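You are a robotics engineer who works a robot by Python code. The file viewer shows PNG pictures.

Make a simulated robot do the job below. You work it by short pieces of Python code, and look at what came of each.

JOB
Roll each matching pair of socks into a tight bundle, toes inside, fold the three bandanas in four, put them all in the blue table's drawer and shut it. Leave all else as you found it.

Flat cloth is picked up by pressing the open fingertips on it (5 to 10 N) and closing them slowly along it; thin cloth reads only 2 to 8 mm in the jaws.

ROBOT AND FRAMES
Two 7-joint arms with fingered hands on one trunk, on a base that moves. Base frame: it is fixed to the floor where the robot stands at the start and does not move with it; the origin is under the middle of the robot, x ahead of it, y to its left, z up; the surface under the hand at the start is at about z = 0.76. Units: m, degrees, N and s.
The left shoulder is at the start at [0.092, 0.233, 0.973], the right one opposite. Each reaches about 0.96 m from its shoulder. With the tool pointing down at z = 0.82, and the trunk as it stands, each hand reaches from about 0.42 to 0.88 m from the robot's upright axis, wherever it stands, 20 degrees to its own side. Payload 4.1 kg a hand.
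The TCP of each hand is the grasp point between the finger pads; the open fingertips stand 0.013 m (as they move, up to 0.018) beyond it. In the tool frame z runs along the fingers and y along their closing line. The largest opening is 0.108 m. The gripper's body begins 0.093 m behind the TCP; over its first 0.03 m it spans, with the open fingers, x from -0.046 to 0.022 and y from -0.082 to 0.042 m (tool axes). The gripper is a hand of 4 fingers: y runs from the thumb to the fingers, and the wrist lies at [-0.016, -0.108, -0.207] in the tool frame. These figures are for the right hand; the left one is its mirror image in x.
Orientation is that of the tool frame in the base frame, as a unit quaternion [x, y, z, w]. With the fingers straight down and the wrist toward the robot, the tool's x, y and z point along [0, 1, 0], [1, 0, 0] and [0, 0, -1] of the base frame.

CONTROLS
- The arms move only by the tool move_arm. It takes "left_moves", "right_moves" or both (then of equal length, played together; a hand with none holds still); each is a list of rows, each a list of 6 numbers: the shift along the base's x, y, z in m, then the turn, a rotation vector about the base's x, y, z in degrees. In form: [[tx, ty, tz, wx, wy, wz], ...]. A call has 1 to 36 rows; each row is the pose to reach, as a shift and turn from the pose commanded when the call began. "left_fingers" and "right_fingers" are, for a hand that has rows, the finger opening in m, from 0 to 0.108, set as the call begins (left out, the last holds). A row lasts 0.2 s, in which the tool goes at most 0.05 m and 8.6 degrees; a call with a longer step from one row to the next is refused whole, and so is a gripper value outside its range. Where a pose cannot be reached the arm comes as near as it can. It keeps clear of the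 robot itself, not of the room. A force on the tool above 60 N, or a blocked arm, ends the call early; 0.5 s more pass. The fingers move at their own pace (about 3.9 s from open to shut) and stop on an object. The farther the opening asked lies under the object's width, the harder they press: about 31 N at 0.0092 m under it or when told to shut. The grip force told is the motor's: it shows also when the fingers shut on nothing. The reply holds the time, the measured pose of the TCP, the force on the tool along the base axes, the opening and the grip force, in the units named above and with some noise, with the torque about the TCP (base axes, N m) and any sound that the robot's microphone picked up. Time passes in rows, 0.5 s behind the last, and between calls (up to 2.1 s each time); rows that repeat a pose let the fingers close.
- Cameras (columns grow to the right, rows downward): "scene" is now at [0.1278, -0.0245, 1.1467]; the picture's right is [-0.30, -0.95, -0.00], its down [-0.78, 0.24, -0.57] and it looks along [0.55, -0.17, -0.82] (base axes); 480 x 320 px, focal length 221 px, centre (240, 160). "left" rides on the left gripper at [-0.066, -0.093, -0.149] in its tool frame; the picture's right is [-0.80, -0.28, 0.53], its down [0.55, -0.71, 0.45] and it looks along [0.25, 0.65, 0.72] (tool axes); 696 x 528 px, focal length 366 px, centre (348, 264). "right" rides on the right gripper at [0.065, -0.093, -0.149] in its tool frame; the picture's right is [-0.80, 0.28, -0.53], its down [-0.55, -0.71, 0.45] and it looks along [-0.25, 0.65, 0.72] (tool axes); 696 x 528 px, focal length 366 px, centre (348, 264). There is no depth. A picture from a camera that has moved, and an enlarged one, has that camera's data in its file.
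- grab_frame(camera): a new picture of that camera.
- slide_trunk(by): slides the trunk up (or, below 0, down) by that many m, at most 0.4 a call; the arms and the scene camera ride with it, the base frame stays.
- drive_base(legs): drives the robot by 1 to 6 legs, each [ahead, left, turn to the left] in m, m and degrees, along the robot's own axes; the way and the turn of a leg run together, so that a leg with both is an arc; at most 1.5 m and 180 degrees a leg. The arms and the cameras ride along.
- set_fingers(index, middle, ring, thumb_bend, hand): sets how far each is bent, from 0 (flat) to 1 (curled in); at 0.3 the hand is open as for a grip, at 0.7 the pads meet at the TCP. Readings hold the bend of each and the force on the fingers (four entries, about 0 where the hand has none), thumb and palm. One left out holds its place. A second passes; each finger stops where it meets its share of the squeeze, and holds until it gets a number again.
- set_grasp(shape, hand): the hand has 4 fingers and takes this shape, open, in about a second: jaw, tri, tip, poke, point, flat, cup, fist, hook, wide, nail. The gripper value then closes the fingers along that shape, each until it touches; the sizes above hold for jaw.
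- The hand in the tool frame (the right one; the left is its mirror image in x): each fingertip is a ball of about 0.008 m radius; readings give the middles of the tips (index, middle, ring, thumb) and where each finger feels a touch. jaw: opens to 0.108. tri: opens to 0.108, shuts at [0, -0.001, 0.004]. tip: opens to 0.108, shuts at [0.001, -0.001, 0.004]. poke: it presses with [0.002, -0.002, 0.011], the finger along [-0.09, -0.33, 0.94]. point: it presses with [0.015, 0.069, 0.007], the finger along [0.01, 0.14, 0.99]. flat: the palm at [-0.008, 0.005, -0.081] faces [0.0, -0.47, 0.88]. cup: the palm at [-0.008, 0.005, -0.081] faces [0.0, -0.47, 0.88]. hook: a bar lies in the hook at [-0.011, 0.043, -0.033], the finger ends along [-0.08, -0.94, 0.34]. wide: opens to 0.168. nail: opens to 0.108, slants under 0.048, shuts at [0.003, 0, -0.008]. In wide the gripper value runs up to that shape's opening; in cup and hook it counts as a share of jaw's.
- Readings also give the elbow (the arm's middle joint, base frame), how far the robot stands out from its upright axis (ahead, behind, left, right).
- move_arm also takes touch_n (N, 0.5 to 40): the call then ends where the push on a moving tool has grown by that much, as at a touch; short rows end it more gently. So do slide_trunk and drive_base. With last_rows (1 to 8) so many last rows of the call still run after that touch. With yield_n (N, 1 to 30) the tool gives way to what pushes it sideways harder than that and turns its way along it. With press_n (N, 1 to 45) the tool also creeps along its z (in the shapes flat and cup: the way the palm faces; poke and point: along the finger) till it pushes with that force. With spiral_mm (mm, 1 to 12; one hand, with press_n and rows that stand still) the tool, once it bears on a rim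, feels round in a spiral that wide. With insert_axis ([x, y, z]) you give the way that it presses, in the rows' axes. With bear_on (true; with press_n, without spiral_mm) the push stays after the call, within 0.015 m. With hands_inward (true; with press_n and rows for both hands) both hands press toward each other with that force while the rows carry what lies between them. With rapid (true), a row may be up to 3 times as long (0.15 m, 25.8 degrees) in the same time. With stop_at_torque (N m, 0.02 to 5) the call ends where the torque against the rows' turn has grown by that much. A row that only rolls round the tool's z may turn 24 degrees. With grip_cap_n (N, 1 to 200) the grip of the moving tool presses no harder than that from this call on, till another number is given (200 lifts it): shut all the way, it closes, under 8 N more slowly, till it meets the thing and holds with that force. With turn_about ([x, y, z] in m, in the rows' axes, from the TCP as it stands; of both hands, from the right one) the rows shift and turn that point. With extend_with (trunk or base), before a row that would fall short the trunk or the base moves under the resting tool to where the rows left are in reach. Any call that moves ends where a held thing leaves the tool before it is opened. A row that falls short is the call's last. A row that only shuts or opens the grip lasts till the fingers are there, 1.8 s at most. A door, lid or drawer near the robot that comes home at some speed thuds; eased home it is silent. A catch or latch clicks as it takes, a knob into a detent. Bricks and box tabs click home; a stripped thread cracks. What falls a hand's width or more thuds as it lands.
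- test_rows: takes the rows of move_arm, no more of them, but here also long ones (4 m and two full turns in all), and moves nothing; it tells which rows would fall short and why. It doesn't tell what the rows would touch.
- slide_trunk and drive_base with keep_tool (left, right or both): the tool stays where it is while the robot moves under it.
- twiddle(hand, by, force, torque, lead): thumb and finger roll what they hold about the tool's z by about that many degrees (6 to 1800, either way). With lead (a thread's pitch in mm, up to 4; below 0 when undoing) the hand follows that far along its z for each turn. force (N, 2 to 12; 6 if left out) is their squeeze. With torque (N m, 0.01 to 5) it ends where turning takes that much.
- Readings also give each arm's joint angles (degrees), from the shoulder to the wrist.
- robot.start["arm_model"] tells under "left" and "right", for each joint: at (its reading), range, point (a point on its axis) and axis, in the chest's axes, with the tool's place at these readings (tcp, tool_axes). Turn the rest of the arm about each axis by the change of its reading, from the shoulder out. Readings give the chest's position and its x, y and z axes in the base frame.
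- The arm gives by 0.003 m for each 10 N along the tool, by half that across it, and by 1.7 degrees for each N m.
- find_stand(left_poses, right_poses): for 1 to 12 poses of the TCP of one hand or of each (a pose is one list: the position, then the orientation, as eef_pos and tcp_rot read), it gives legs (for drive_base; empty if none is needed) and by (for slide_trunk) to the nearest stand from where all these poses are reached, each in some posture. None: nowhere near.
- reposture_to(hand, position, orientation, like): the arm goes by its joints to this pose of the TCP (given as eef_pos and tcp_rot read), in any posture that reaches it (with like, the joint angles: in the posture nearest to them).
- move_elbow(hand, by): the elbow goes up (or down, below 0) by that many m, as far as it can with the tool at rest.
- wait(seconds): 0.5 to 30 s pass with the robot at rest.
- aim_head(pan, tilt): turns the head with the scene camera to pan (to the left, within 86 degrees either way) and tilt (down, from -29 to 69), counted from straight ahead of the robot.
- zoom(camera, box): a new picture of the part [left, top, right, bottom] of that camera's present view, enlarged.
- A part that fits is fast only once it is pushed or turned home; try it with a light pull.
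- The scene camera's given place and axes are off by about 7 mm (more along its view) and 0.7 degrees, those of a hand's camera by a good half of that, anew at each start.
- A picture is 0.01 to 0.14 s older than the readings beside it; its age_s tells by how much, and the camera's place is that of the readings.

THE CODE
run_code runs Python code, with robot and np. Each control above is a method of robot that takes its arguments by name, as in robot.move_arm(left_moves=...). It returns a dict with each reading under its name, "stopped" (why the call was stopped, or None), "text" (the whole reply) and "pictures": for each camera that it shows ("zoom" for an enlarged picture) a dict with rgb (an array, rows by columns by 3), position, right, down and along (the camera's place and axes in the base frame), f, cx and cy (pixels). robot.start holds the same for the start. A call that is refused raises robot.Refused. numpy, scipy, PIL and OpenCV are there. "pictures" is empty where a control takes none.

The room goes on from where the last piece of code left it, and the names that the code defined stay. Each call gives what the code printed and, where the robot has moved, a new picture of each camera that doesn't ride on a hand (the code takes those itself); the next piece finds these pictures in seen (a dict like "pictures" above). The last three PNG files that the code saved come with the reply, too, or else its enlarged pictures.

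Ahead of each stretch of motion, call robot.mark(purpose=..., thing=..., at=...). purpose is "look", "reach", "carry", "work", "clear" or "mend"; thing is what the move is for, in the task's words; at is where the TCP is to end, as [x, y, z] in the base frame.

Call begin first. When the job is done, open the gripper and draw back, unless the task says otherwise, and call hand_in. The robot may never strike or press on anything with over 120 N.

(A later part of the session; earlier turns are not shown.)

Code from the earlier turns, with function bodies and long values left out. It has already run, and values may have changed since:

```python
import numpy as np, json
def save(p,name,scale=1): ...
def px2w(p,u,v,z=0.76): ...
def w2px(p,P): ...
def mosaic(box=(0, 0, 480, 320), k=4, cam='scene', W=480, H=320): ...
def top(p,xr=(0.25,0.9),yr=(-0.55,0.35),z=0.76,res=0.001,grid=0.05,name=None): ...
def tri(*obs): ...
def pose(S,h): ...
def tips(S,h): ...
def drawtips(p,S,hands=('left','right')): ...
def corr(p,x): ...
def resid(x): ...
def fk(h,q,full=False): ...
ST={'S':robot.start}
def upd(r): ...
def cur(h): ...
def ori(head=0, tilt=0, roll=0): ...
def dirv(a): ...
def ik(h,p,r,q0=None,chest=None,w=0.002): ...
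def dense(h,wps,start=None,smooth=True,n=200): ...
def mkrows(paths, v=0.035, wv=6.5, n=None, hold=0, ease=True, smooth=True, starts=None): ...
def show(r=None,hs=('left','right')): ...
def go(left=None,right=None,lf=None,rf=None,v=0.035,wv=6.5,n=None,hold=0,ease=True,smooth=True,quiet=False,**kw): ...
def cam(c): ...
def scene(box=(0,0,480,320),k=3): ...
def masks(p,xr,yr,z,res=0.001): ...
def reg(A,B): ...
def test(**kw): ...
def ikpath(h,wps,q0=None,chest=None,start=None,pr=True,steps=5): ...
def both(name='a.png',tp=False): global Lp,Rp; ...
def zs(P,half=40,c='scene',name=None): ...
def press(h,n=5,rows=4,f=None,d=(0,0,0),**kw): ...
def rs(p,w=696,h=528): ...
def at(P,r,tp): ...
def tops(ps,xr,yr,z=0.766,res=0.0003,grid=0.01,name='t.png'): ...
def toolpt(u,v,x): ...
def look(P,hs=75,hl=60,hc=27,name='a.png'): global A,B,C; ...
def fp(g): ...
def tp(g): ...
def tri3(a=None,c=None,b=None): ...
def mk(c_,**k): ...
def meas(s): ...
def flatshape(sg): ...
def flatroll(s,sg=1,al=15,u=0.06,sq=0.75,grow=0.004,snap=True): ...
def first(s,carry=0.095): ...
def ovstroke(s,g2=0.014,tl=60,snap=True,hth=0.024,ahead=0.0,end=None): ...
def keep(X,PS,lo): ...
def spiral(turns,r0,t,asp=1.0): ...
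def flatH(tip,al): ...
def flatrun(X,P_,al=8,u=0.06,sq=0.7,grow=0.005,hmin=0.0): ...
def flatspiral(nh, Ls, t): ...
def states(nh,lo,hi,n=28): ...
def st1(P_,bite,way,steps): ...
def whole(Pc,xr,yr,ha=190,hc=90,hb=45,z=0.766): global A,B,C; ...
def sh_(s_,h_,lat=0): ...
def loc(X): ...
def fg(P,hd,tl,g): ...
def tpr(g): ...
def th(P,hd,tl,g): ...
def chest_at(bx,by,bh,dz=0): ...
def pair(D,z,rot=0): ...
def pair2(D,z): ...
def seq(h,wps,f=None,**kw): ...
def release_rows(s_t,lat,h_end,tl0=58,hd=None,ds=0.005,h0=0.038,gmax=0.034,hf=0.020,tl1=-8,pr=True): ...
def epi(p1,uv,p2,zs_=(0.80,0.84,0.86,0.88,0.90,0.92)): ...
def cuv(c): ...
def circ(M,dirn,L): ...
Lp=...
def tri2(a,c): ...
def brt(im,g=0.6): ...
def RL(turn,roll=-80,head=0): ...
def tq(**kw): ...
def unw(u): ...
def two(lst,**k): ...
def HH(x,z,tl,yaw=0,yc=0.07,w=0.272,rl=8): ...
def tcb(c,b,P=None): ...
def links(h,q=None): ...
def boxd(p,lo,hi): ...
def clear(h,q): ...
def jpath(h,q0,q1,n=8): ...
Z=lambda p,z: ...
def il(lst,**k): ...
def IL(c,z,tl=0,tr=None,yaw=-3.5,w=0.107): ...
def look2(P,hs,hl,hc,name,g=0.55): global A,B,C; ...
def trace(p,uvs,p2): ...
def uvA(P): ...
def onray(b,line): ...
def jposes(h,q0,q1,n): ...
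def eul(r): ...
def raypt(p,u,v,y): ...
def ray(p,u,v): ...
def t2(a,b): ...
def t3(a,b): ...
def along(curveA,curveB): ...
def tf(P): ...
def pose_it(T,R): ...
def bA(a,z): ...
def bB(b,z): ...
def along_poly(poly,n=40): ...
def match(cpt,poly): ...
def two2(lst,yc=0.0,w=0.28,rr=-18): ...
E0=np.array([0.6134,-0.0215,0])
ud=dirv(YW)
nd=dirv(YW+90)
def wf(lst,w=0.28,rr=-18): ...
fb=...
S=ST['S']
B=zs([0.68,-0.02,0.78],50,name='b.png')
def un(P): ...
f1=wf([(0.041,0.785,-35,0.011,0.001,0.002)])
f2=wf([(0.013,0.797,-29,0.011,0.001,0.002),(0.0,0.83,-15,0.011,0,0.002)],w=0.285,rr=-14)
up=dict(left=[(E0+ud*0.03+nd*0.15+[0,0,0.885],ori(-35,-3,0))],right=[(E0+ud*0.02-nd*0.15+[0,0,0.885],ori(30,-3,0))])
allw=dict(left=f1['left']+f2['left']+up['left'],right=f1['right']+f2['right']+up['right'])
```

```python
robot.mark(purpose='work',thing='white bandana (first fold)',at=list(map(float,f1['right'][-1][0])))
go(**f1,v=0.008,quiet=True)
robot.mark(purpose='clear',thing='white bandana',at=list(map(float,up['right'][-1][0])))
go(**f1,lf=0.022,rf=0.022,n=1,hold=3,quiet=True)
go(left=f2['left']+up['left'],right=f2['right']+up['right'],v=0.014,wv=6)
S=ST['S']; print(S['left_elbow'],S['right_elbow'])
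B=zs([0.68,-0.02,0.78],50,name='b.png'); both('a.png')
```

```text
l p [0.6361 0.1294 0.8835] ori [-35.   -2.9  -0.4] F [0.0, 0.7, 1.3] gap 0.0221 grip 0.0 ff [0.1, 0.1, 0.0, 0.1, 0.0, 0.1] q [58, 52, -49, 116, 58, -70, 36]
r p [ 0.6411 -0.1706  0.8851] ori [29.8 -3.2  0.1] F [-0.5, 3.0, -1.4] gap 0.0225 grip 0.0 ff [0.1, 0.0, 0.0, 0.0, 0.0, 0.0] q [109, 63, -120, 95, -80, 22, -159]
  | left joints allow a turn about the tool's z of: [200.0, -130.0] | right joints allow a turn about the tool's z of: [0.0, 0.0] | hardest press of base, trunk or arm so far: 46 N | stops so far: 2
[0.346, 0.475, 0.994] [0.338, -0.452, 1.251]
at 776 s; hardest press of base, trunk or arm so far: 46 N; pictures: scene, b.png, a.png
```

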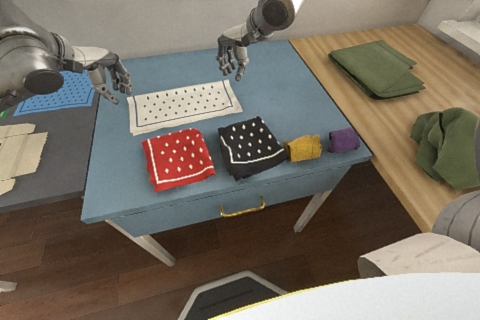

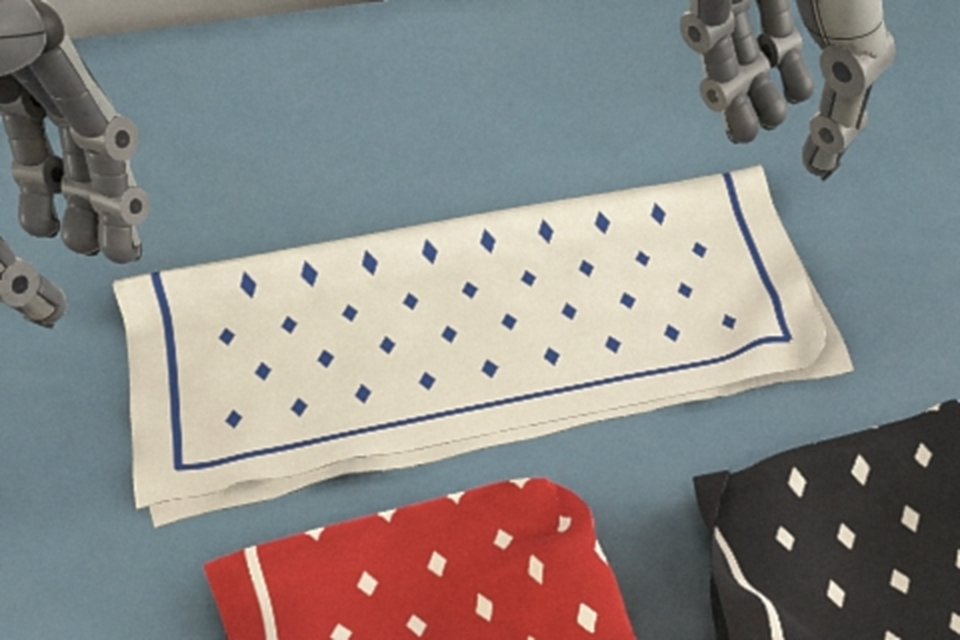

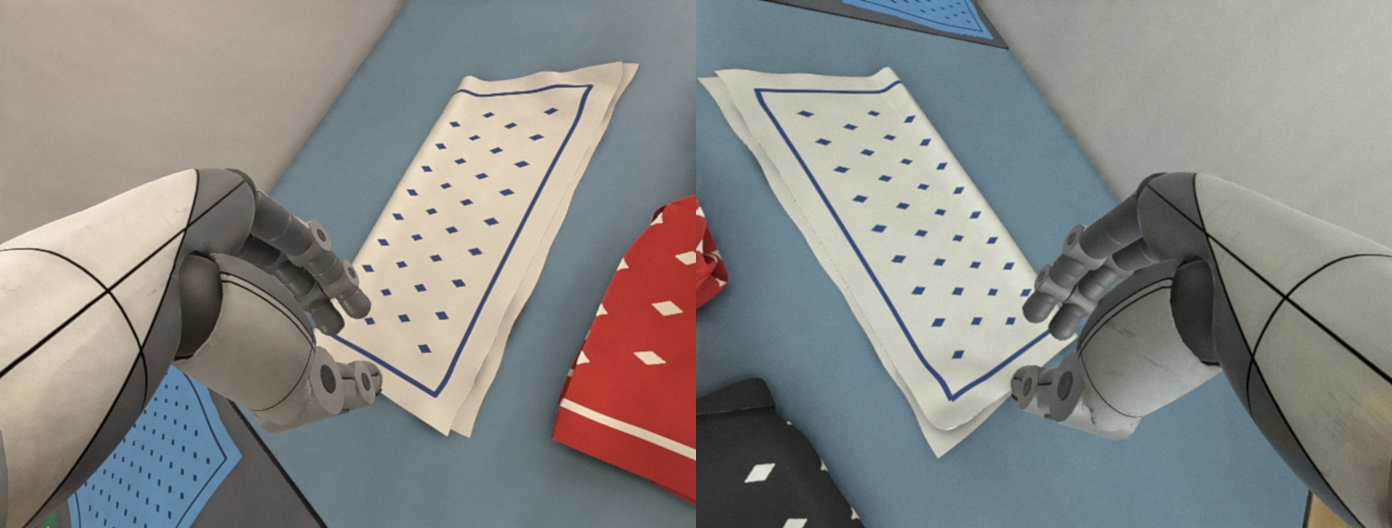

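```python
for nm,(u,v,z) in dict(lowL=(155,526,0.762),lowR=(853,371,0.762),topL=(136,507,0.765),spL=(114,283,0.778),spR=(762,167,0.778),bL=(178,467,0.766),bR=(788,339,0.766),mid=(489,368,0.766),mid3=(449,334,0.767),mid4=(487,240,0.778)).items():
    P=px2w(B,u/2,v/2,z); print(nm,P,un(P))
```

```text
lowL [0.6033 0.1449 0.762 ] (-0.0019, 0.1667)
lowR [ 0.6115 -0.1945  0.762 ] (-0.0104, -0.1727)
topL [0.6147 0.1519 0.765 ] (0.0098, 0.1732)
spL [0.7614 0.1544 0.778 ] (0.1564, 0.1685)
spR [ 0.7635 -0.1887  0.778 ] (0.1417, -0.1743)
bL [0.6341 0.1321 0.766 ] (0.0281, 0.1524)
bR [ 0.6389 -0.1682  0.766 ] (0.0183, -0.1478)
mid [ 0.6601 -0.0188  0.766 ] (0.0467, 0.0005)
mid3 [ 0.6892 -0.0032  0.767 ] (0.0766, 0.0146)
mid4 [ 0.743  -0.0331  0.778 ] (0.1289, -0.018)
at 776 s; hardest press of base, trunk or arm so far: 46 N; pictures: none, as the robot has not moved
```

```python
cx,cy,YW2=0.6905,-0.019,1.2
Lg,Rg=IL((cx,cy),0.7755,yaw=YW2); Lh,Rh=IL((cx,cy),0.83,yaw=YW2)
Lm=(np.array([0.715,0.07,0.875]),ori(-68,-2,0)); Rm=(np.array([0.635,-0.10,0.875]),ori(68,-2,0))
print(tq(left=[Lm,Lh,Lg],right=[Rm,Rh,Rg])[:900])
ikpath('left',[Lm,Lh,Lg]); ikpath('right',[Rm,Rh,Rg])
```

```text
right hand would fall short: row 1, 2, 3 (row 1: joint 7 at its end (1 is at the shoulder); short by 0.056 m and 30.0 degrees; another posture of the arm reaches the last pose; with extend_with the robot looks for a place from which the rows are in reach)
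left fingertips at the last pose, as now bent (base frame): [[0.736, -0.037, 0.773], [0.754, -0.037, 0.773], [0.773, -0.036, 0.777], [0.745, 0.002, 0.773]]
right fingertips at the last pose, as now bent (base frame): [[0.627, -0.001, 0.772], [0.646, 0.0, 0.772], [0.663, 0.0, 0.776], [0.638, -0.039, 0.772]]
l [0.715 0.07  0.875] [-68.  -2.   0.] [ 69  38 -48  82  86 -68 -17] err 0.000 0.0 elb [0.41 0.38 1.01]
l [ 0.744  -0.0179  0.83  ] [-89.  -1.  -0.] [ 78  17 -48  46  94 -75 -53] err 0.000 0.0 elb [0.44 0.23 1.03]
l [ 0.744  -0.0179  0.7755] [-89.  -1.  -0.] [ 76  14 -49  40  94 -72 -58] err 0.000 0.0 elb [0.44 0.22 1.01]
r [ 0.635 -0.1    0.875] [68. -2. -0.] [ 105   56 -115  100  -90   17 -170] err 0.046 15.7 elb [ 0.37 -0.42  1.24]
r [ 0.637  -0.0201  0.83  ] [91. -1. -0.] [ 117   23 -142   70 -153  -45  -98] err 0.000 0.0 elb [ 0.41 -0.2   1.26]
r [ 0.637  -0.0201  0.7755] [91. -1. -0.] [ 111   21 -142   68 -153  -42 -101] err 0.000 0.0 elb [ 0.43 -0.2   1.22]
at 776 s; hardest press of base, trunk or arm so far: 46 N; pictures: scene
```

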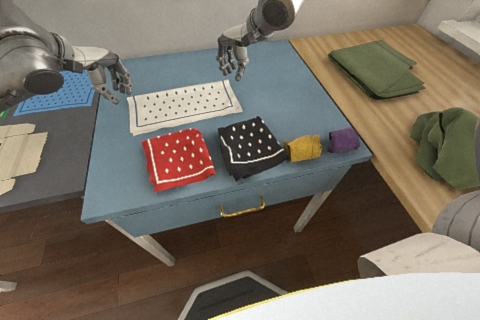

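```python
q0=np.array(ST['S']['right_joint angles'])
Rh2=(Rh[0]+np.array([0,-0.01,0.01]),Rh[1])
q1,e1,e2=ik('right',Rh2[0],Rh2[1],q0=np.array([112,35,-130,78,-140,-40,-110.])); print(q1,e1,e2)
jp=jposes('right',q0,q1,5)
for P,R in jp: print(P,eul(R))
Lw=[(np.array([0.66,0.115,0.885]),ori(-46,-3,0)),(np.array([0.69,0.095,0.882]),ori(-57,-2,0)),(np.array([0.72,0.068,0.875]),ori(-68,-2,0)),(np.array([0.74,0.035,0.862]),ori(-79,-1,0)),(Lh[0]+[0.002,0.005,0.01],Lh[1])]
print(tq(left=Lw+[Lg],right=jp+[Rg])[:900])
```

```text
[ 118.2556   23.6892 -143.5048   70.5042 -152.2916  -46.2036  -98.8152] 2.1121897032229597e-06 0.0006333545025539443
[ 0.6881 -0.1321  0.8887] [ 37. -14.  -5.]
[ 0.7082 -0.0844  0.8875] [ 49. -20.  -9.]
[ 0.6992 -0.0412  0.8779] [ 64. -20. -10.]
[ 0.6705 -0.0199  0.8596] [ 79. -14.  -7.]
[ 0.6381 -0.0305  0.843 ] [91. -1. -0.]
every row is in reach
left fingertips at the last pose, as now bent (base frame): [[0.736, -0.037, 0.773], [0.754, -0.037, 0.773], [0.773, -0.036, 0.777], [0.745, 0.002, 0.773]]
right fingertips at the last pose, as now bent (base frame): [[0.627, -0.001, 0.772], [0.646, 0.0, 0.772], [0.663, 0.0, 0.776], [0.638, -0.039, 0.772]]
at 776 s; hardest press of base, trunk or arm so far: 46 N; pictures: scene
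```

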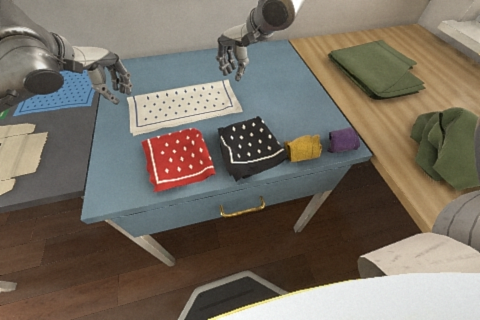

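```python
ps=[np.array(v) for v in [(0.652,-0.14,0.887),(0.655,-0.105,0.884),(0.652,-0.072,0.875),(0.643,-0.045,0.858),(0.637,-0.025,0.838)]]
Rw=[(a,b[1]) for a,b in zip(ps,jp)]
Lg2,Rg2=IL((cx,cy),0.79,yaw=YW2)
print(tq(left=Lw+[Lg2],right=Rw+[Rg2])[:900])
```

```text
every row is in reach
left fingertips at the last pose, as now bent (base frame): [[0.736, -0.037, 0.787], [0.754, -0.037, 0.787], [0.773, -0.036, 0.792], [0.745, 0.002, 0.788]]
right fingertips at the last pose, as now bent (base frame): [[0.627, -0.001, 0.786], [0.646, 0.0, 0.786], [0.663, 0.0, 0.79], [0.638, -0.039, 0.786]]
at 776 s; hardest press of base, trunk or arm so far: 46 N; pictures: scene
```

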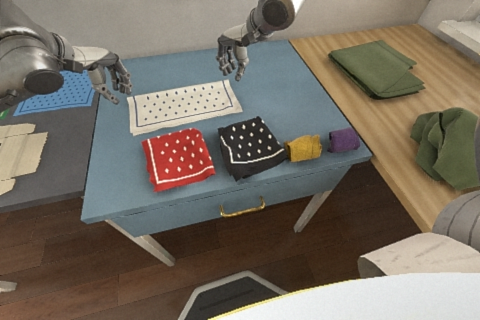

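```python
Lg2,Rg2=IL((cx,cy),0.797,yaw=YW2)
robot.mark(purpose='reach',thing='white bandana (middle line)',at=list(map(float,Rg2[0])))
go(left=Lw+[Lg2],right=Rw+[Rg2],lf=0.06,rf=0.06,v=0.025,wv=6.5)
S=ST['S']; print(S['left_elbow'],S['right_elbow']); print(tips(S,'left'),tips(S,'right'))
B=zs([0.68,-0.02,0.78],50,name='b.png'); both('a.png')
```

```text
l p [ 0.7437 -0.0181  0.7977] ori [-88.6  -1.1  -0.2] F [-1.0, 0.6, -0.1] gap 0.0582 grip 0.0 ff [0.1, 0.0, 0.0, 0.0, 0.0, 0.0] q [76, 18, -51, 47, 96, -72, -53]
r p [ 0.6367 -0.0198  0.7972] ori [91.  -0.8 -0.2] F [0.8, 1.1, 0.5] gap 0.0584 grip 0.0 ff [0.1, 0.1, 0.0, 0.0, 0.0, 0.1] q [116, 20, -146, 69, -147, -44, -103]
  | left joints allow a turn about the tool's z of: [0.0, -80.0] | right joints allow a turn about the tool's z of: [140.0, -50.0] | hardest press of base, trunk or arm so far: 46 N | stops so far: 2
[0.438, 0.235, 1.017] [0.416, -0.187, 1.241]
[[ 0.7343 -0.0546  0.7946]
 [ 0.753  -0.0553  0.7948]
 [ 0.7731 -0.0561  0.7971]
 [ 0.7469  0.0204  0.7939]] [[ 0.6268  0.0179  0.7939]
 [ 0.6446  0.0186  0.7939]
 [ 0.6637  0.0187  0.7967]
 [ 0.6419 -0.0576  0.793 ]]
at 781 s; hardest press of base, trunk or arm so far: 46 N; pictures: scene, b.png, a.png
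```

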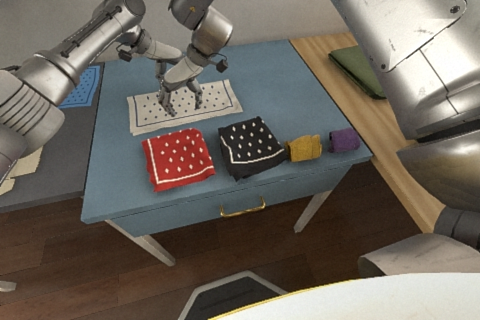

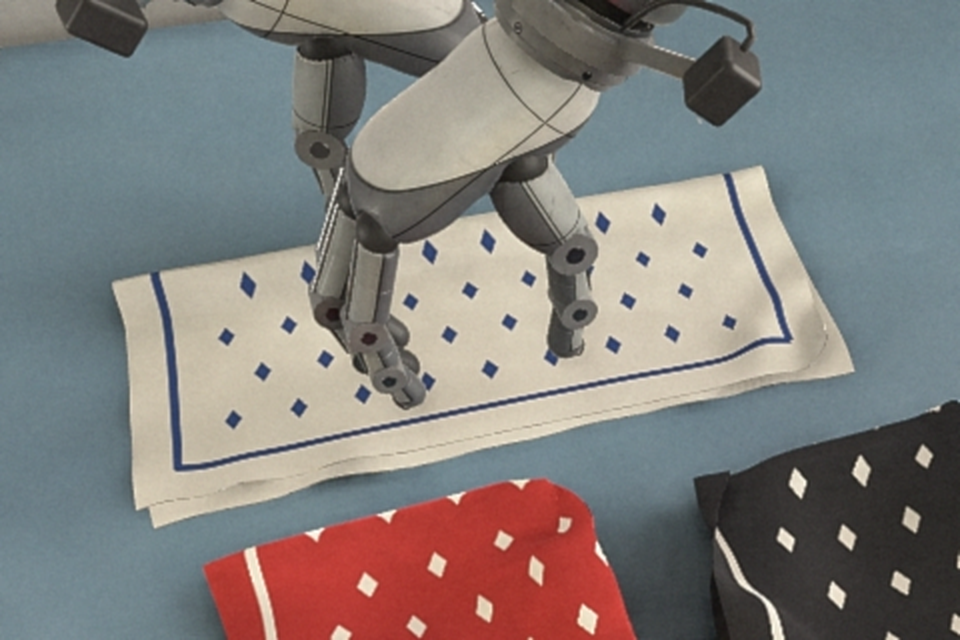

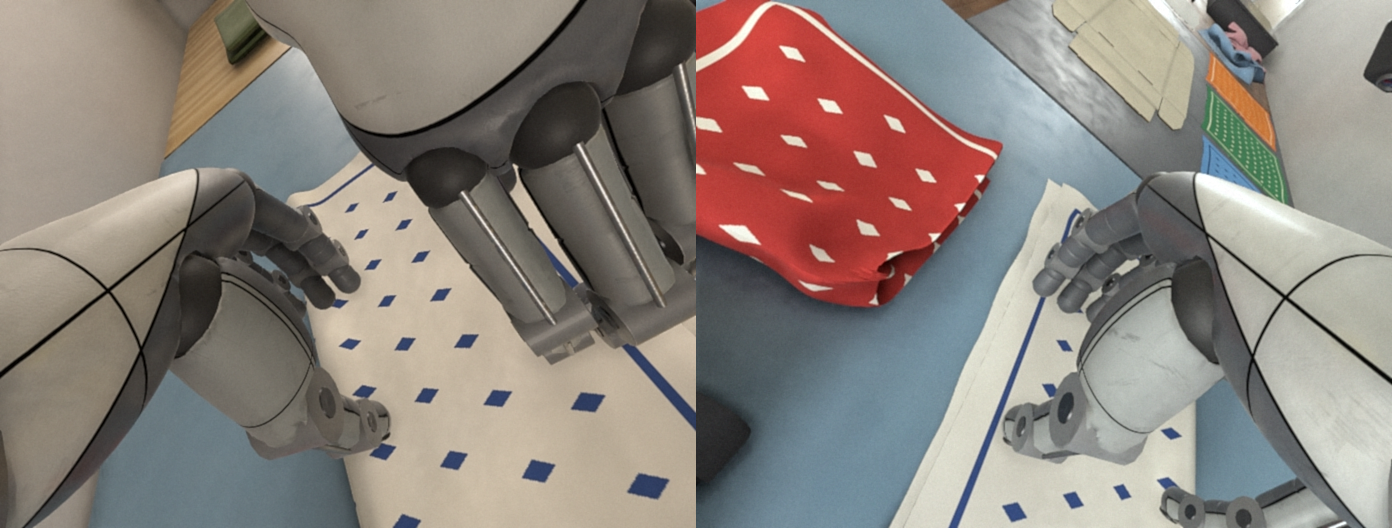

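```python
robot.mark(purpose='reach',thing='white bandana (middle line)',at=list(map(float,Rg[0])))
go(left=[Lg],right=[Rg],v=0.008)
robot.mark(purpose='work',thing='white bandana (pinch its middle)',at=list(map(float,Rg[0])))
_=press('right',8,rows=3); _=press('left',8,rows=3)
```

```text
l p [ 0.7447 -0.0178  0.7762] ori [-88.6  -0.8   0.4] F [-0.4, 0.8, 1.8] gap 0.0582 grip 0.1 ff [0.1, 0.0, 0.1, 0.1, 0.1, 0.0] q [75, 16, -51, 45, 95, -70, -55]
r p [ 0.6368 -0.0201  0.7753] ori [91.5 -0.9  0.3] F [-0.1, 2.4, 1.2] gap 0.0587 grip 0.0 ff [0.0, 0.0, 0.1, 0.1, 0.1, 0.1] q [113, 19, -146, 67, -147, -44, -104]
  | left joints allow a turn about the tool's z of: [0.0, -80.0] | right joints allow a turn about the tool's z of: [140.0, -50.0] | hardest press of base, trunk or arm so far: 46 N | stops so far: 2
r p [ 0.6369 -0.0198  0.7742] ori [91.5 -0.9  0.2] F [-0.7, 1.9, 7.2] gap 0.0601 grip 0.0 ff [0.1, 0.0, 0.1, 0.1, 0.0, 0.0] q [113, 19, -146, 67, -147, -44, -104]
  | right joints allow a turn about the tool's z of: [140.0, -50.0] | hardest press of base, trunk or arm so far: 46 N | stops so far: 2
l p [ 0.7441 -0.0181  0.773 ] ori [-88.7  -0.8   0.4] F [0.8, 1.2, 3.8] gap 0.0585 grip 0.0 ff [0.0, 0.1, 0.1, 0.1, 0.0, 0.0] q [75, 16, -51, 44, 95, -70, -56]
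  | left joints allow a turn about the tool's z of: [0.0, -80.0] | hardest press of base, trunk or arm so far: 46 N | stops so far: 2
at 784 s; hardest press of base, trunk or arm so far: 46 N; pictures: scene
```

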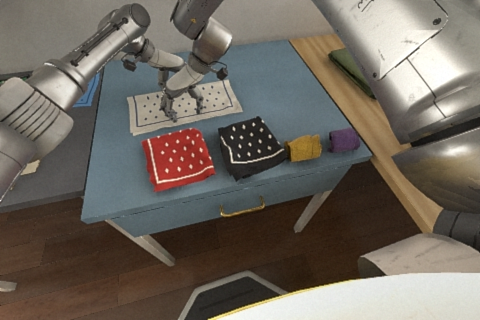

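```python
rr_=upd(robot.move_arm(left_moves=[[0,0,-0.0011,0,0,0]]*12,right_moves=[[0,0,-0.0003,0,0,0]]*12,left_fingers=0.0,right_fingers=0.0,grip_cap_n=15))
show(rr_,('left','right')); S=ST['S']; print(S['left_fingertips'],S['right_fingertips'])
B=zs([0.68,-0.02,0.78],50,name='b.png'); both('a.png')
```

```text
l p [ 0.7439 -0.0176  0.7739] ori [-88.7  -0.8   0.4] F [-1.3, 1.8, 7.8] gap 0.0 grip 15.2 ff [0.0, 0.1, 0.0, 0.0, 0.1, 0.1] q [75, 16, -51, 44, 95, -70, -56]
r p [ 0.6373 -0.0194  0.7753] ori [91.6 -0.8 -0. ] F [0.6, 2.7, 9.3] gap 0.0004 grip 15.0 ff [0.0, 0.0, 0.0, 0.1, 0.0, 0.0] q [113, 19, -146, 67, -148, -44, -104]
  | left joints allow a turn about the tool's z of: [0.0, -80.0] | right joints allow a turn about the tool's z of: [140.0, -50.0] | hardest press of base, trunk or arm so far: 46 N | stops so far: 2
[[-0.0094, 0.0029, 0.0052], [0.0081, 0.0033, 0.0032], [0.0274, 0.0008, 0.0003], [-0.0007, -0.0128, 0.0037]] [[0.0086, 0.003, 0.0047], [-0.0097, 0.0038, 0.0053], [-0.0267, 0.0016, -0.0002], [0.0, -0.0178, 0.0043]]
at 787 s; hardest press of base, trunk or arm so far: 46 N; pictures: scene, b.png, a.png
```

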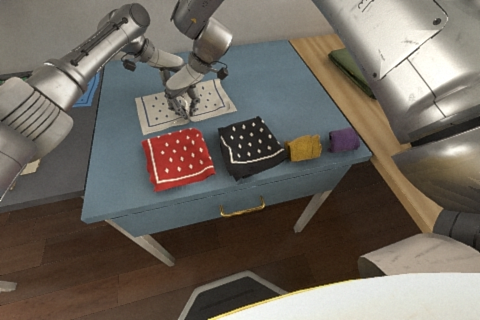

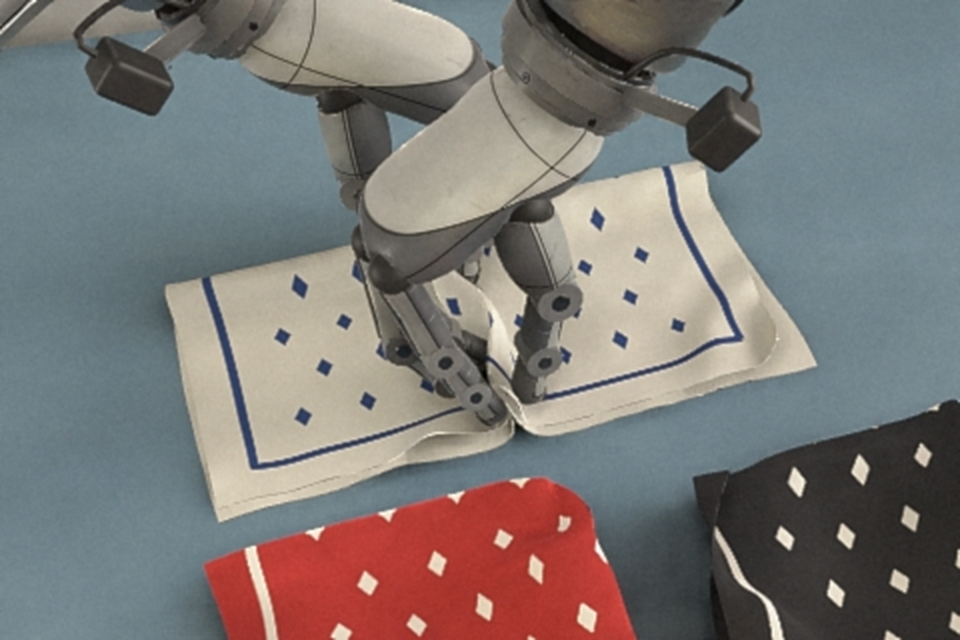

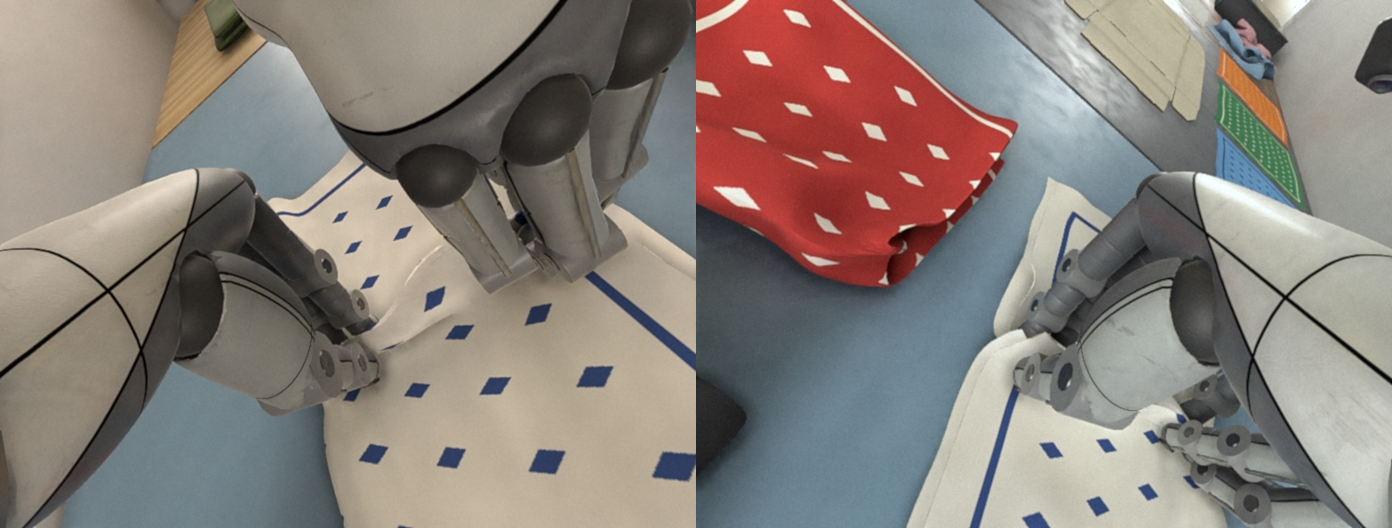

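```python
lift=il([((cx,cy),0.80),((cx,cy),0.925)],yaw=YW2,w=0.108)
print(tq(**lift)[:200])
robot.mark(purpose='work',thing='white bandana (second fold)',at=list(map(float,lift['right'][-1][0])))
go(**lift,v=0.016)
S=ST['S']; print(S['left_fingertips'],S['right_fingertips'])
B=zs([0.68,-0.02,0.84],50,name='b.png'); both('a.png')
```

```text
every row is in reach
left fingertips at the last pose, as now bent (base frame): [[0.736, -0.021, 0.918], [0.754, -0.021, 0.918], [0.773, -0.018, 0.922], [0.745, -0.004, 0.917]]
right fingertips at t
l p [ 0.7452 -0.0181  0.9221] ori [-88.9  -0.9  -0.4] F [-2.0, 0.8, 0.2] gap 0.0 grip 15.2 ff [0.0, 0.0, 0.0, 0.1, 0.1, 0.0] q [85, 21, -48, 48, 98, -80, -48]
r p [ 0.636  -0.0205  0.9208] ori [91.1 -1.5  0.1] F [-0.2, 1.6, -0.1] gap 0.0 grip 15.0 ff [0.0, 0.1, 0.0, 0.1, 0.0, 0.1] q [127, 24, -147, 71, -149, -52, -96]
  | left joints allow a turn about the tool's z of: [0.0, -80.0] | right joints allow a turn about the tool's z of: [50.0, -50.0] | hardest press of base, trunk or arm so far: 46 N | stops so far: 2
[[-0.0101, 0.0022, 0.0033], [0.0105, 0.0036, 0.0049], [0.0274, 0.0008, 0.0003], [-0.0003, -0.0121, 0.0041]] [[0.0094, 0.0024, 0.0039], [-0.0094, 0.0041, 0.0045], [-0.0268, 0.0009, 0.0007], [-0.0001, -0.0124, 0.003]]
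at 790 s; hardest press of base, trunk or arm so far: 46 N; pictures: scene, b.png, a.png
```

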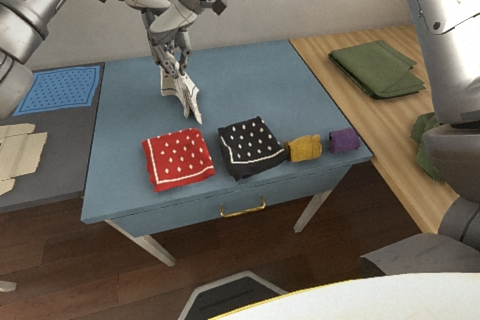

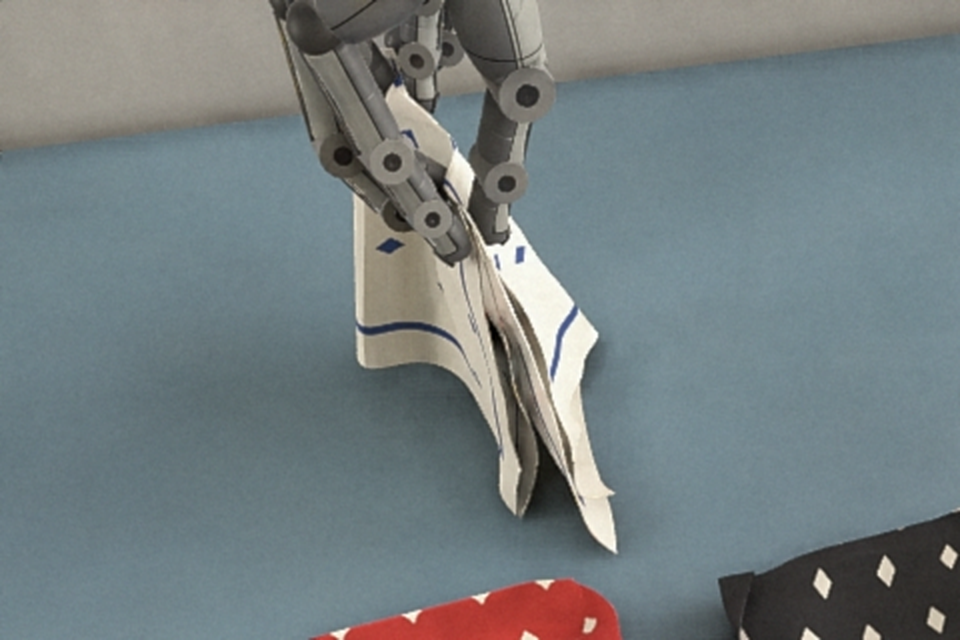

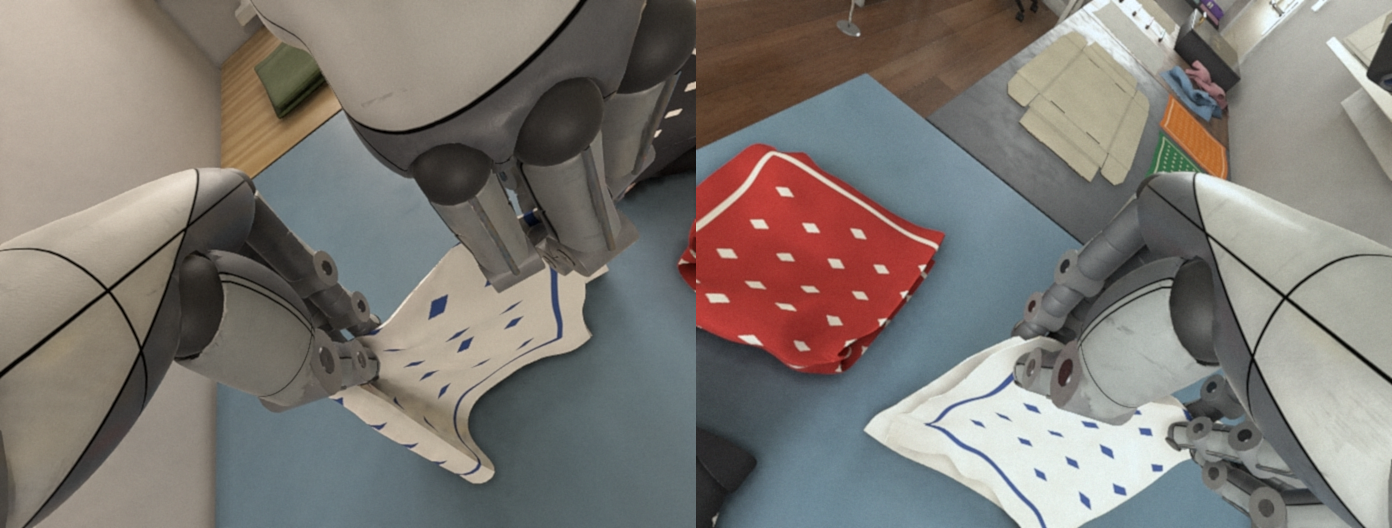

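```python
c2=cx-0.018
ly=il([((c2,cy-0.004),0.917,-3),((c2,cy-0.03),0.892,-10),((c2,cy-0.08),0.857,-18),((c2,cy-0.125),0.817,-26),((c2,cy-0.156),0.787,-30)],yaw=YW2,w=0.109)
print(tq(**ly)[:600]); ikpath('left',ly['left']); ikpath('right',ly['right'])
```

```text
left hand would fall short: row 3, 4, 5 (row 3: the arm is stretched; short by 0.011 m and 1.0 degrees; no clear posture reaches the last pose from here; it does with the base 0.2 m ahead and 0.0 to the left; with extend_with the robot looks for a place from which the rows are in reach)
left fingertips at the last pose, as now bent (base frame): [[0.717, -0.174, 0.782], [0.738, -0.174, 0.781], [0.755, -0.174, 0.786], [0.727, -0.161, 0.789]]
right fingertips at the last pose, as now bent (base frame): [[0.609, -0.172, 0.784], [0.627, -0.17, 0.785], [0.645, -0.174, 0.786], [0.618, -0.186, 0.778]
l [ 0.727  -0.0219  0.917 ] [-89.   2.   0.] [ 84  22 -50  55  96 -80 -42] err 0.000 0.0 elb [0.45 0.25 1.08]
l [ 0.727  -0.0479  0.892 ] [-89.   9.   0.] [ 87  15 -54  47  93 -80 -43] err 0.000 0.0 elb [0.45 0.2  1.08]
l [ 0.727  -0.0979  0.857 ] [-89.  17.   0.] [ 94  -1 -58  21  91 -80 -51] err 0.006 0.8 elb [0.42 0.08 1.09]
l [ 0.727  -0.1429  0.817 ] [-89.  25.  -0.] [ 93  -7 -67  21  91 -76 -45] err 0.028 4.1 elb [0.4  0.05 1.08]
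l [ 0.727  -0.1739  0.787 ] [-89.  29.  -0.] [ 92 -10 -72  21  90 -73 -42] err 0.044 6.5 elb [0.39 0.04 1.06]
r [ 0.618  -0.0241  0.917 ] [91. -4.  0.] [ 127   28 -144   76 -149  -49  -98] err 0.000 0.0 elb [ 0.38 -0.22  1.32]
r [ 0.618  -0.0501  0.892 ] [ 91. -11.   0.] [ 121   34 -141   77 -148  -49 -106] err 0.000 0.0 elb [ 0.39 -0.27  1.3 ]
r [ 0.618  -0.1001  0.857 ] [ 91. -19.   0.] [ 112   42 -138   76 -147  -54 -115] err 0.000 0.0 elb [ 0.4  -0.33  1.25]
r [ 0.618  -0.1451  0.817 ] [ 91. -27.   0.] [ 101   46 -135   70 -146  -61 -122] err 0.000 0.0 elb [ 0.41 -0.37  1.19]
r [ 0.618  -0.1761  0.787 ] [ 91. -31.   0.] [  94   47 -132   64 -146  -67 -125] err 0.000 0.0 elb [ 0.41 -0.39  1.15]
at 791 s; hardest press of base, trunk or arm so far: 46 N; pictures: scene
```

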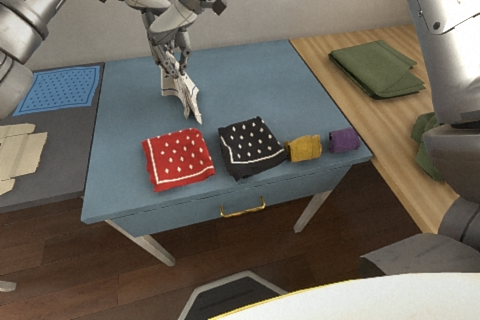

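```python
for y0 in (0.06,0.09,0.11):
    pre=il([((cx-0.008,(cy+y0)/2),0.935,0),((c2,y0),0.932,0)],yaw=YW2,w=0.109)
    ly=il([((c2,y0-0.004),0.915,-3),((c2,y0-0.03),0.892,-10),((c2,y0-0.08),0.857,-18),((c2,y0-0.125),0.817,-26),((c2,y0-0.156),0.787,-30),((c2,y0-0.20),0.81,-24)],yaw=YW2,w=0.109)
    print(y0,tq(left=pre['left']+ly['left'],right=pre['right']+ly['right']).split('left fingertips')[0])
```

```text
0.06 left hand would fall short: row 6, 7, 8 (row 6: the arm is stretched; short by 0.014 m and 2.0 degrees; no clear posture reaches the last pose from here; it does with the base 0.141 m ahead and -0.141 to the left and the trunk moved by -0.15; with extend_with the robot looks for a place from which the rows are in reach)

0.09 left hand would fall short: row 7, 8 (row 7: the arm is stretched; short by 0.035 m and 3.0 degrees; no clear posture reaches the last pose from here; it does with the base 0.141 m ahead and -0.141 to the left and the trunk moved by -0.15; with extend_with the robot looks for a place from which the rows are in reach)

0.11 left hand would fall short: row 7, 8 (row 7: the arm is stretched; short by 0.02 m and 2.0 degrees; no clear posture reaches the last pose from here; it does with the base 0.071 m ahead and -0.071 to the left and the trunk moved by -0.15; with extend_with the robot looks for a place from which the rows are in reach)
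at 791 s; hardest press of base, trunk or arm so far: 46 N; pictures: scene
```

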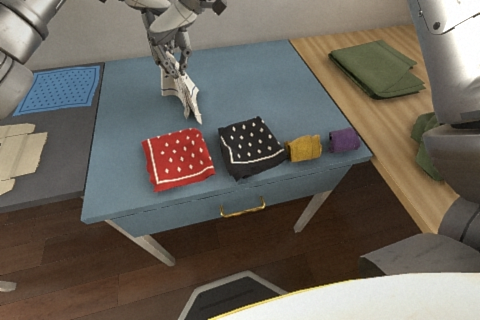

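```python
for y0,k in ((0.09,0.6),(0.11,0.7),(0.12,0.75),(0.13,0.8)):
    pre=il([((cx-0.008,(cy+y0)/2),0.935,0),((c2,y0),0.932,0)],yaw=YW2,w=0.109)
    ly=il([((c2,y0-0.004),0.915,-3*k,-3),((c2,y0-0.03),0.892,-10*k,-10),((c2,y0-0.08),0.857,-18*k,-18),((c2,y0-0.125),0.817,-26*k,-26),((c2,y0-0.156),0.787,-30*k,-30),((c2,y0-0.185),0.81,-16*k,-24)],yaw=YW2,w=0.109)
    print(y0,tq(left=pre['left']+ly['left'],right=pre['right']+ly['right']).split('left fingertips')[0])
```

```text
0.09 every row is in reach

0.11 every row is in reach

0.12 every row is in reach

0.13 every row is in reach
at 791 s; hardest press of base, trunk or arm so far: 46 N; pictures: scene
```

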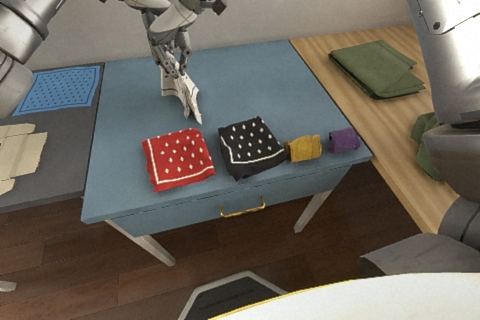

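```python
y0,k=0.11,0.7
pre=il([((cx-0.008,(cy+y0)/2),0.935,0),((c2,y0),0.932,0)],yaw=YW2,w=0.109)
ly=il([((c2,y0-0.004),0.915,-3*k,-3),((c2,y0-0.03),0.892,-10*k,-10),((c2,y0-0.08),0.857,-18*k,-18),((c2,y0-0.125),0.817,-26*k,-26),((c2,y0-0.156),0.787,-30*k,-30)],yaw=YW2,w=0.109)
robot.mark(purpose='work',thing='white bandana (second fold)',at=list(map(float,ly['right'][-1][0])))
go(**pre,v=0.018,quiet=True)
B=zs([0.68,0.11,0.84],45,name='b.png')
print(ST['S']['left_eef_pos'],ST['S']['right_eef_pos'])
```

```text
[0.7269, 0.111, 0.9313] [0.618, 0.1096, 0.9318]
at 794 s; hardest press of base, trunk or arm so far: 46 N; pictures: scene, b.png
```

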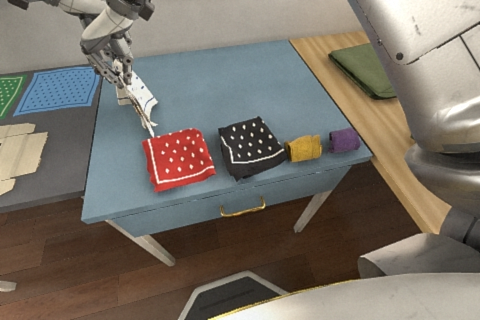

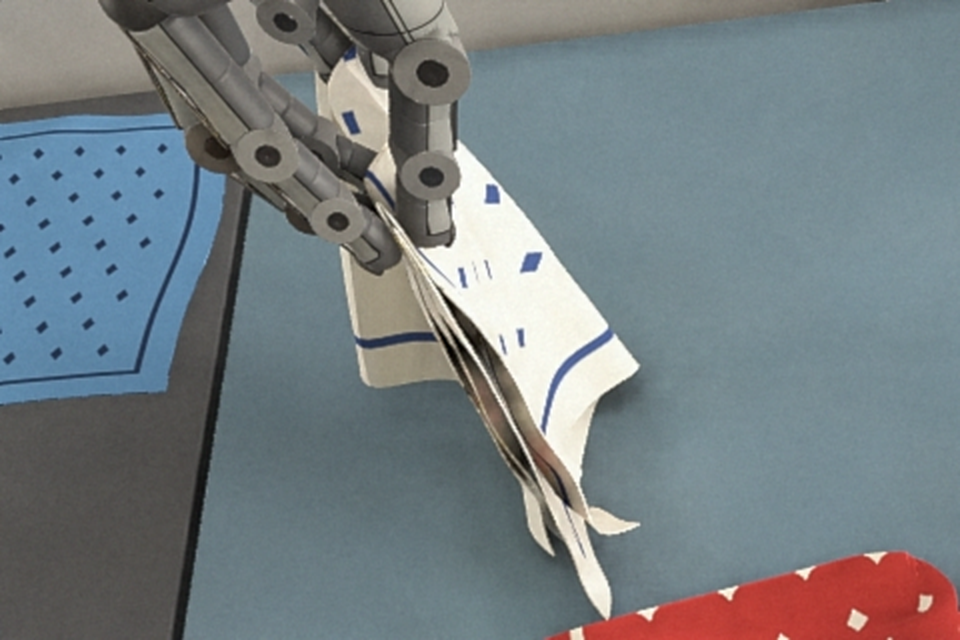

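```python
print(px2w(B,303,309,0.775),px2w(B,319,184,0.775))
c3=c2+0.007; k=0.6
ly=il([((c3,y0-0.012),0.916,-4*k,-4),((c3,y0-0.048),0.892,-10*k,-10),((c3,y0-0.098),0.857,-18*k,-18),((c3,y0-0.142),0.817,-26*k,-26),((c3,y0-0.172),0.787,-30*k,-30)],yaw=YW2,w=0.109)
ex=il([((c3,y0-0.20),0.81,-12*k,-24)],yaw=YW2,w=0.109)
print(tq(left=ly['left']+ex['left'],right=ly['right']+ex['right']).split('left fingertips')[0])
```

```text
[0.568  0.0887 0.775 ] [0.7151 0.0632 0.775 ]
left hand would fall short: row 5 (row 5: the arm is stretched; short by 0.011 m and 1.0 degrees; no clear posture reaches the last pose from here; it does with the base 0.1 m ahead and 0.0 to the left and the trunk moved by 0.15; it does with the tool turned by [1.0, -30.0, -3.0] degrees about the base axes; with extend_with the robot looks for a place from which the rows are in reach)
at 795 s; hardest press of base, trunk or arm so far: 46 N; pictures: scene
```

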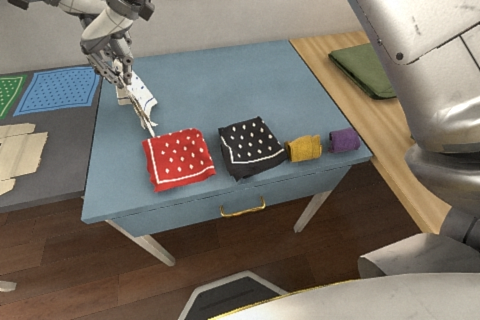

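```python
c3=c2+0.005
for k in (0.5,0.42,0.35):
    ly=il([((c3,y0-0.012),0.916,-4*k,-4),((c3,y0-0.048),0.892,-10*k,-10),((c3,y0-0.098),0.857,-18*k,-18),((c3,y0-0.142),0.817,-26*k,-26),((c3,y0-0.170),0.787,-30*k,-30)],yaw=YW2,w=0.109)
    t=tq(**ly).split('left fingertips')[0]; print(k,t[:90])
    if t.startswith('every'): break
if t.startswith('every'):
    robot.mark(purpose='work',thing='white bandana (second fold)',at=list(map(float,ly['right'][-1][0])))
    go(**ly,v=0.016)
    B=zs([0.67,0.03,0.78],45,name='b.png'); both('a.png')
```

```text
0.5 every row is in reach

l p [ 0.7346 -0.0619  0.787 ] ori [-88.8  13.8   0. ] F [-3.5, 0.9, 0.6] gap 0.0 grip 14.6 ff [0.1, 0.0, 0.0, 0.0, 0.0, 0.0] q [85, 4, -57, 29, 89, -76, -53]
r p [ 0.6236 -0.063   0.7874] ori [ 91.1 -31.   -0.1] F [1.5, 4.2, 0.7] gap 0.0 grip 14.8 ff [0.0, 0.0, 0.0, 0.1, 0.1, 0.1] q [97, 40, -128, 68, -143, -56, -124]
  | left joints allow a turn about the tool's z of: [0.0, -100.0] | right joints allow a turn about the tool's z of: [60.0, -70.0] | hardest press of base, trunk or arm so far: 46 N | stops so far: 2
at 799 s; hardest press of base, trunk or arm so far: 46 N; pictures: scene, b.png, a.png
```

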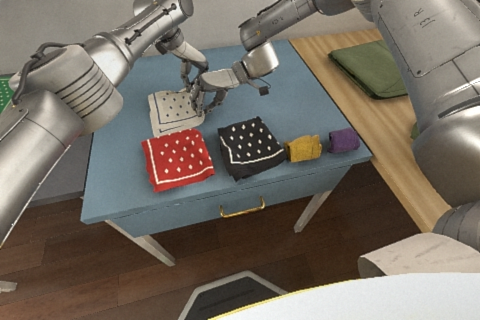

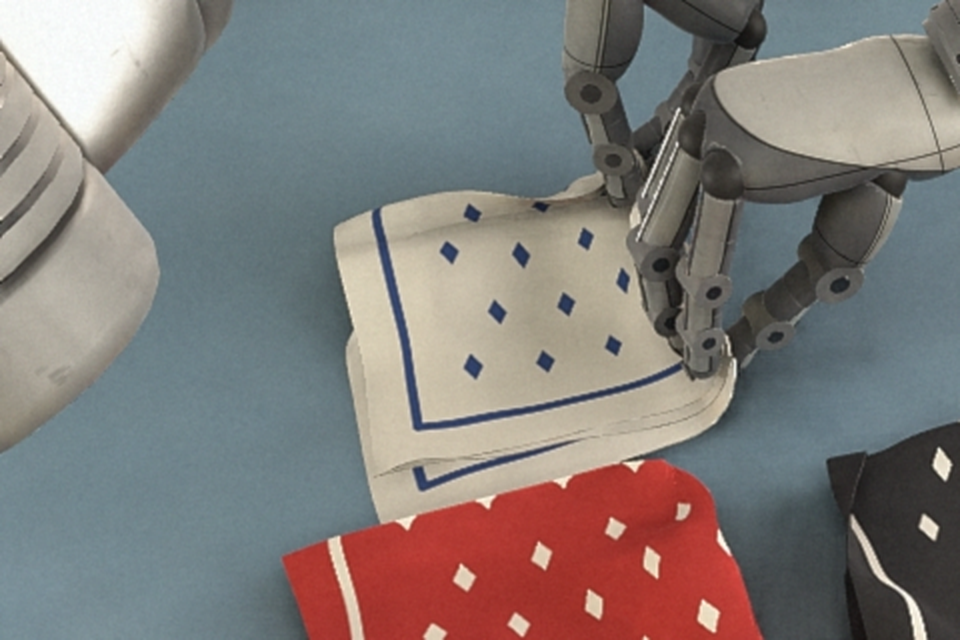

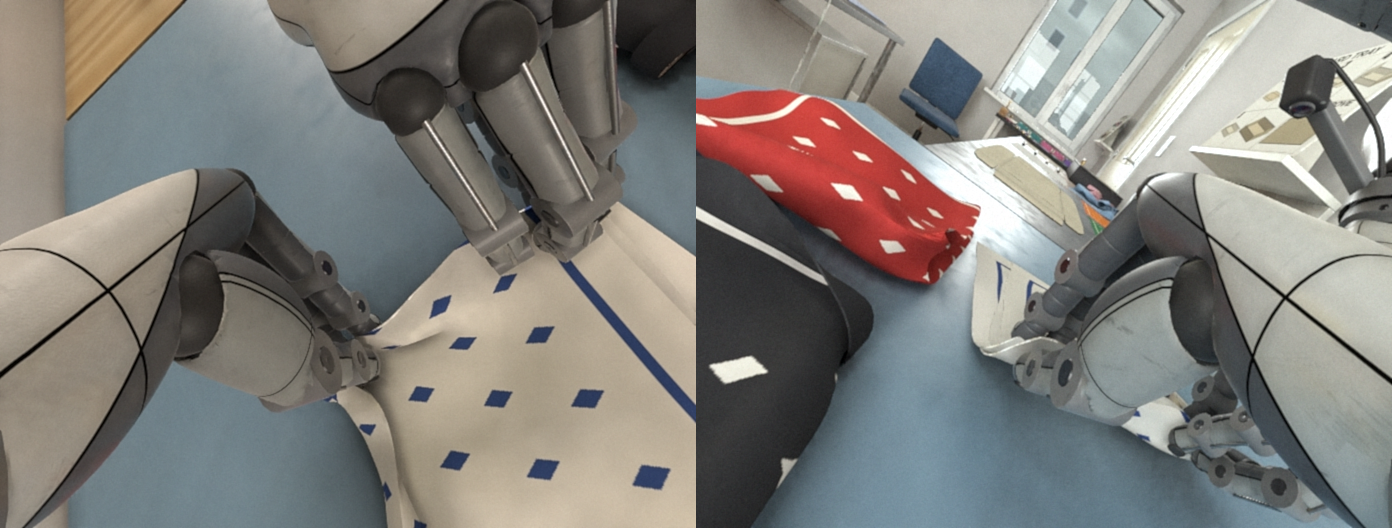

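```python
ye=y0-0.170
ex=il([((c3,ye-0.022),0.808,-7,-26),((c3-0.01,ye-0.03),0.86,0,-12)],yaw=YW2,w=0.109)
upL=(np.array([0.68,0.06,0.93]),ori(-70,-3,0)); upR=(np.array([0.58,-0.16,0.93]),ori(88,-8,0))
print(tq(left=ex['left']+[upL],right=ex['right']+[upR]).split('left fingertips')[0])
```

```text
every row is in reach
at 799 s; hardest press of base, trunk or arm so far: 46 N; pictures: scene
```

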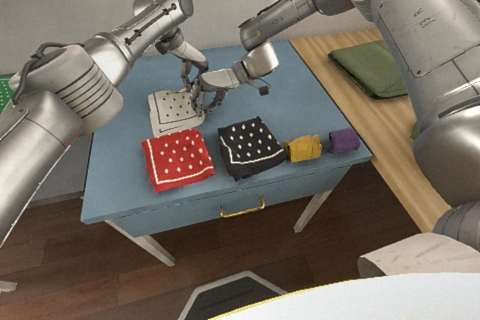

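```python
robot.mark(purpose='clear',thing='white bandana',at=list(map(float,upR[0])))
go(left=[ly['left'][-1]],right=[ly['right'][-1]],lf=0.022,rf=0.022,n=1,hold=3,quiet=True)
go(left=ex['left']+[upL],right=ex['right']+[upR],v=0.018,wv=6)
B=zs([0.67,0.03,0.78],45,name='b.png'); both('a.png')
H1=zs([0.33,-0.11,0.69],30,name='c.png')
```

```text
l p [0.6772 0.0617 0.9308] ori [-69.9  -3.2  -0.2] F [-0.9, 0.2, 0.0] gap 0.0234 grip 0.1 ff [0.0, 0.0, 0.0, 0.1, 0.1, 0.0] q [71, 43, -48, 93, 89, -69, -11]
r p [ 0.5802 -0.1594  0.93  ] ori [88.1 -8.2 -0.2] F [-0.8, 2.5, -1.4] gap 0.0235 grip 0.1 ff [0.0, 0.0, 0.0, 0.0, 0.1, 0.0] q [129, 48, -147, 90, -155, -49, -105]
  | left joints allow a turn about the tool's z of: [80.0, -200.0] | right joints allow a turn about the tool's z of: [50.0, -50.0] | hardest press of base, trunk or arm so far: 46 N | stops so far: 2
at 805 s; hardest press of base, trunk or arm so far: 46 N; pictures: scene, b.png, a.png, c.png
```

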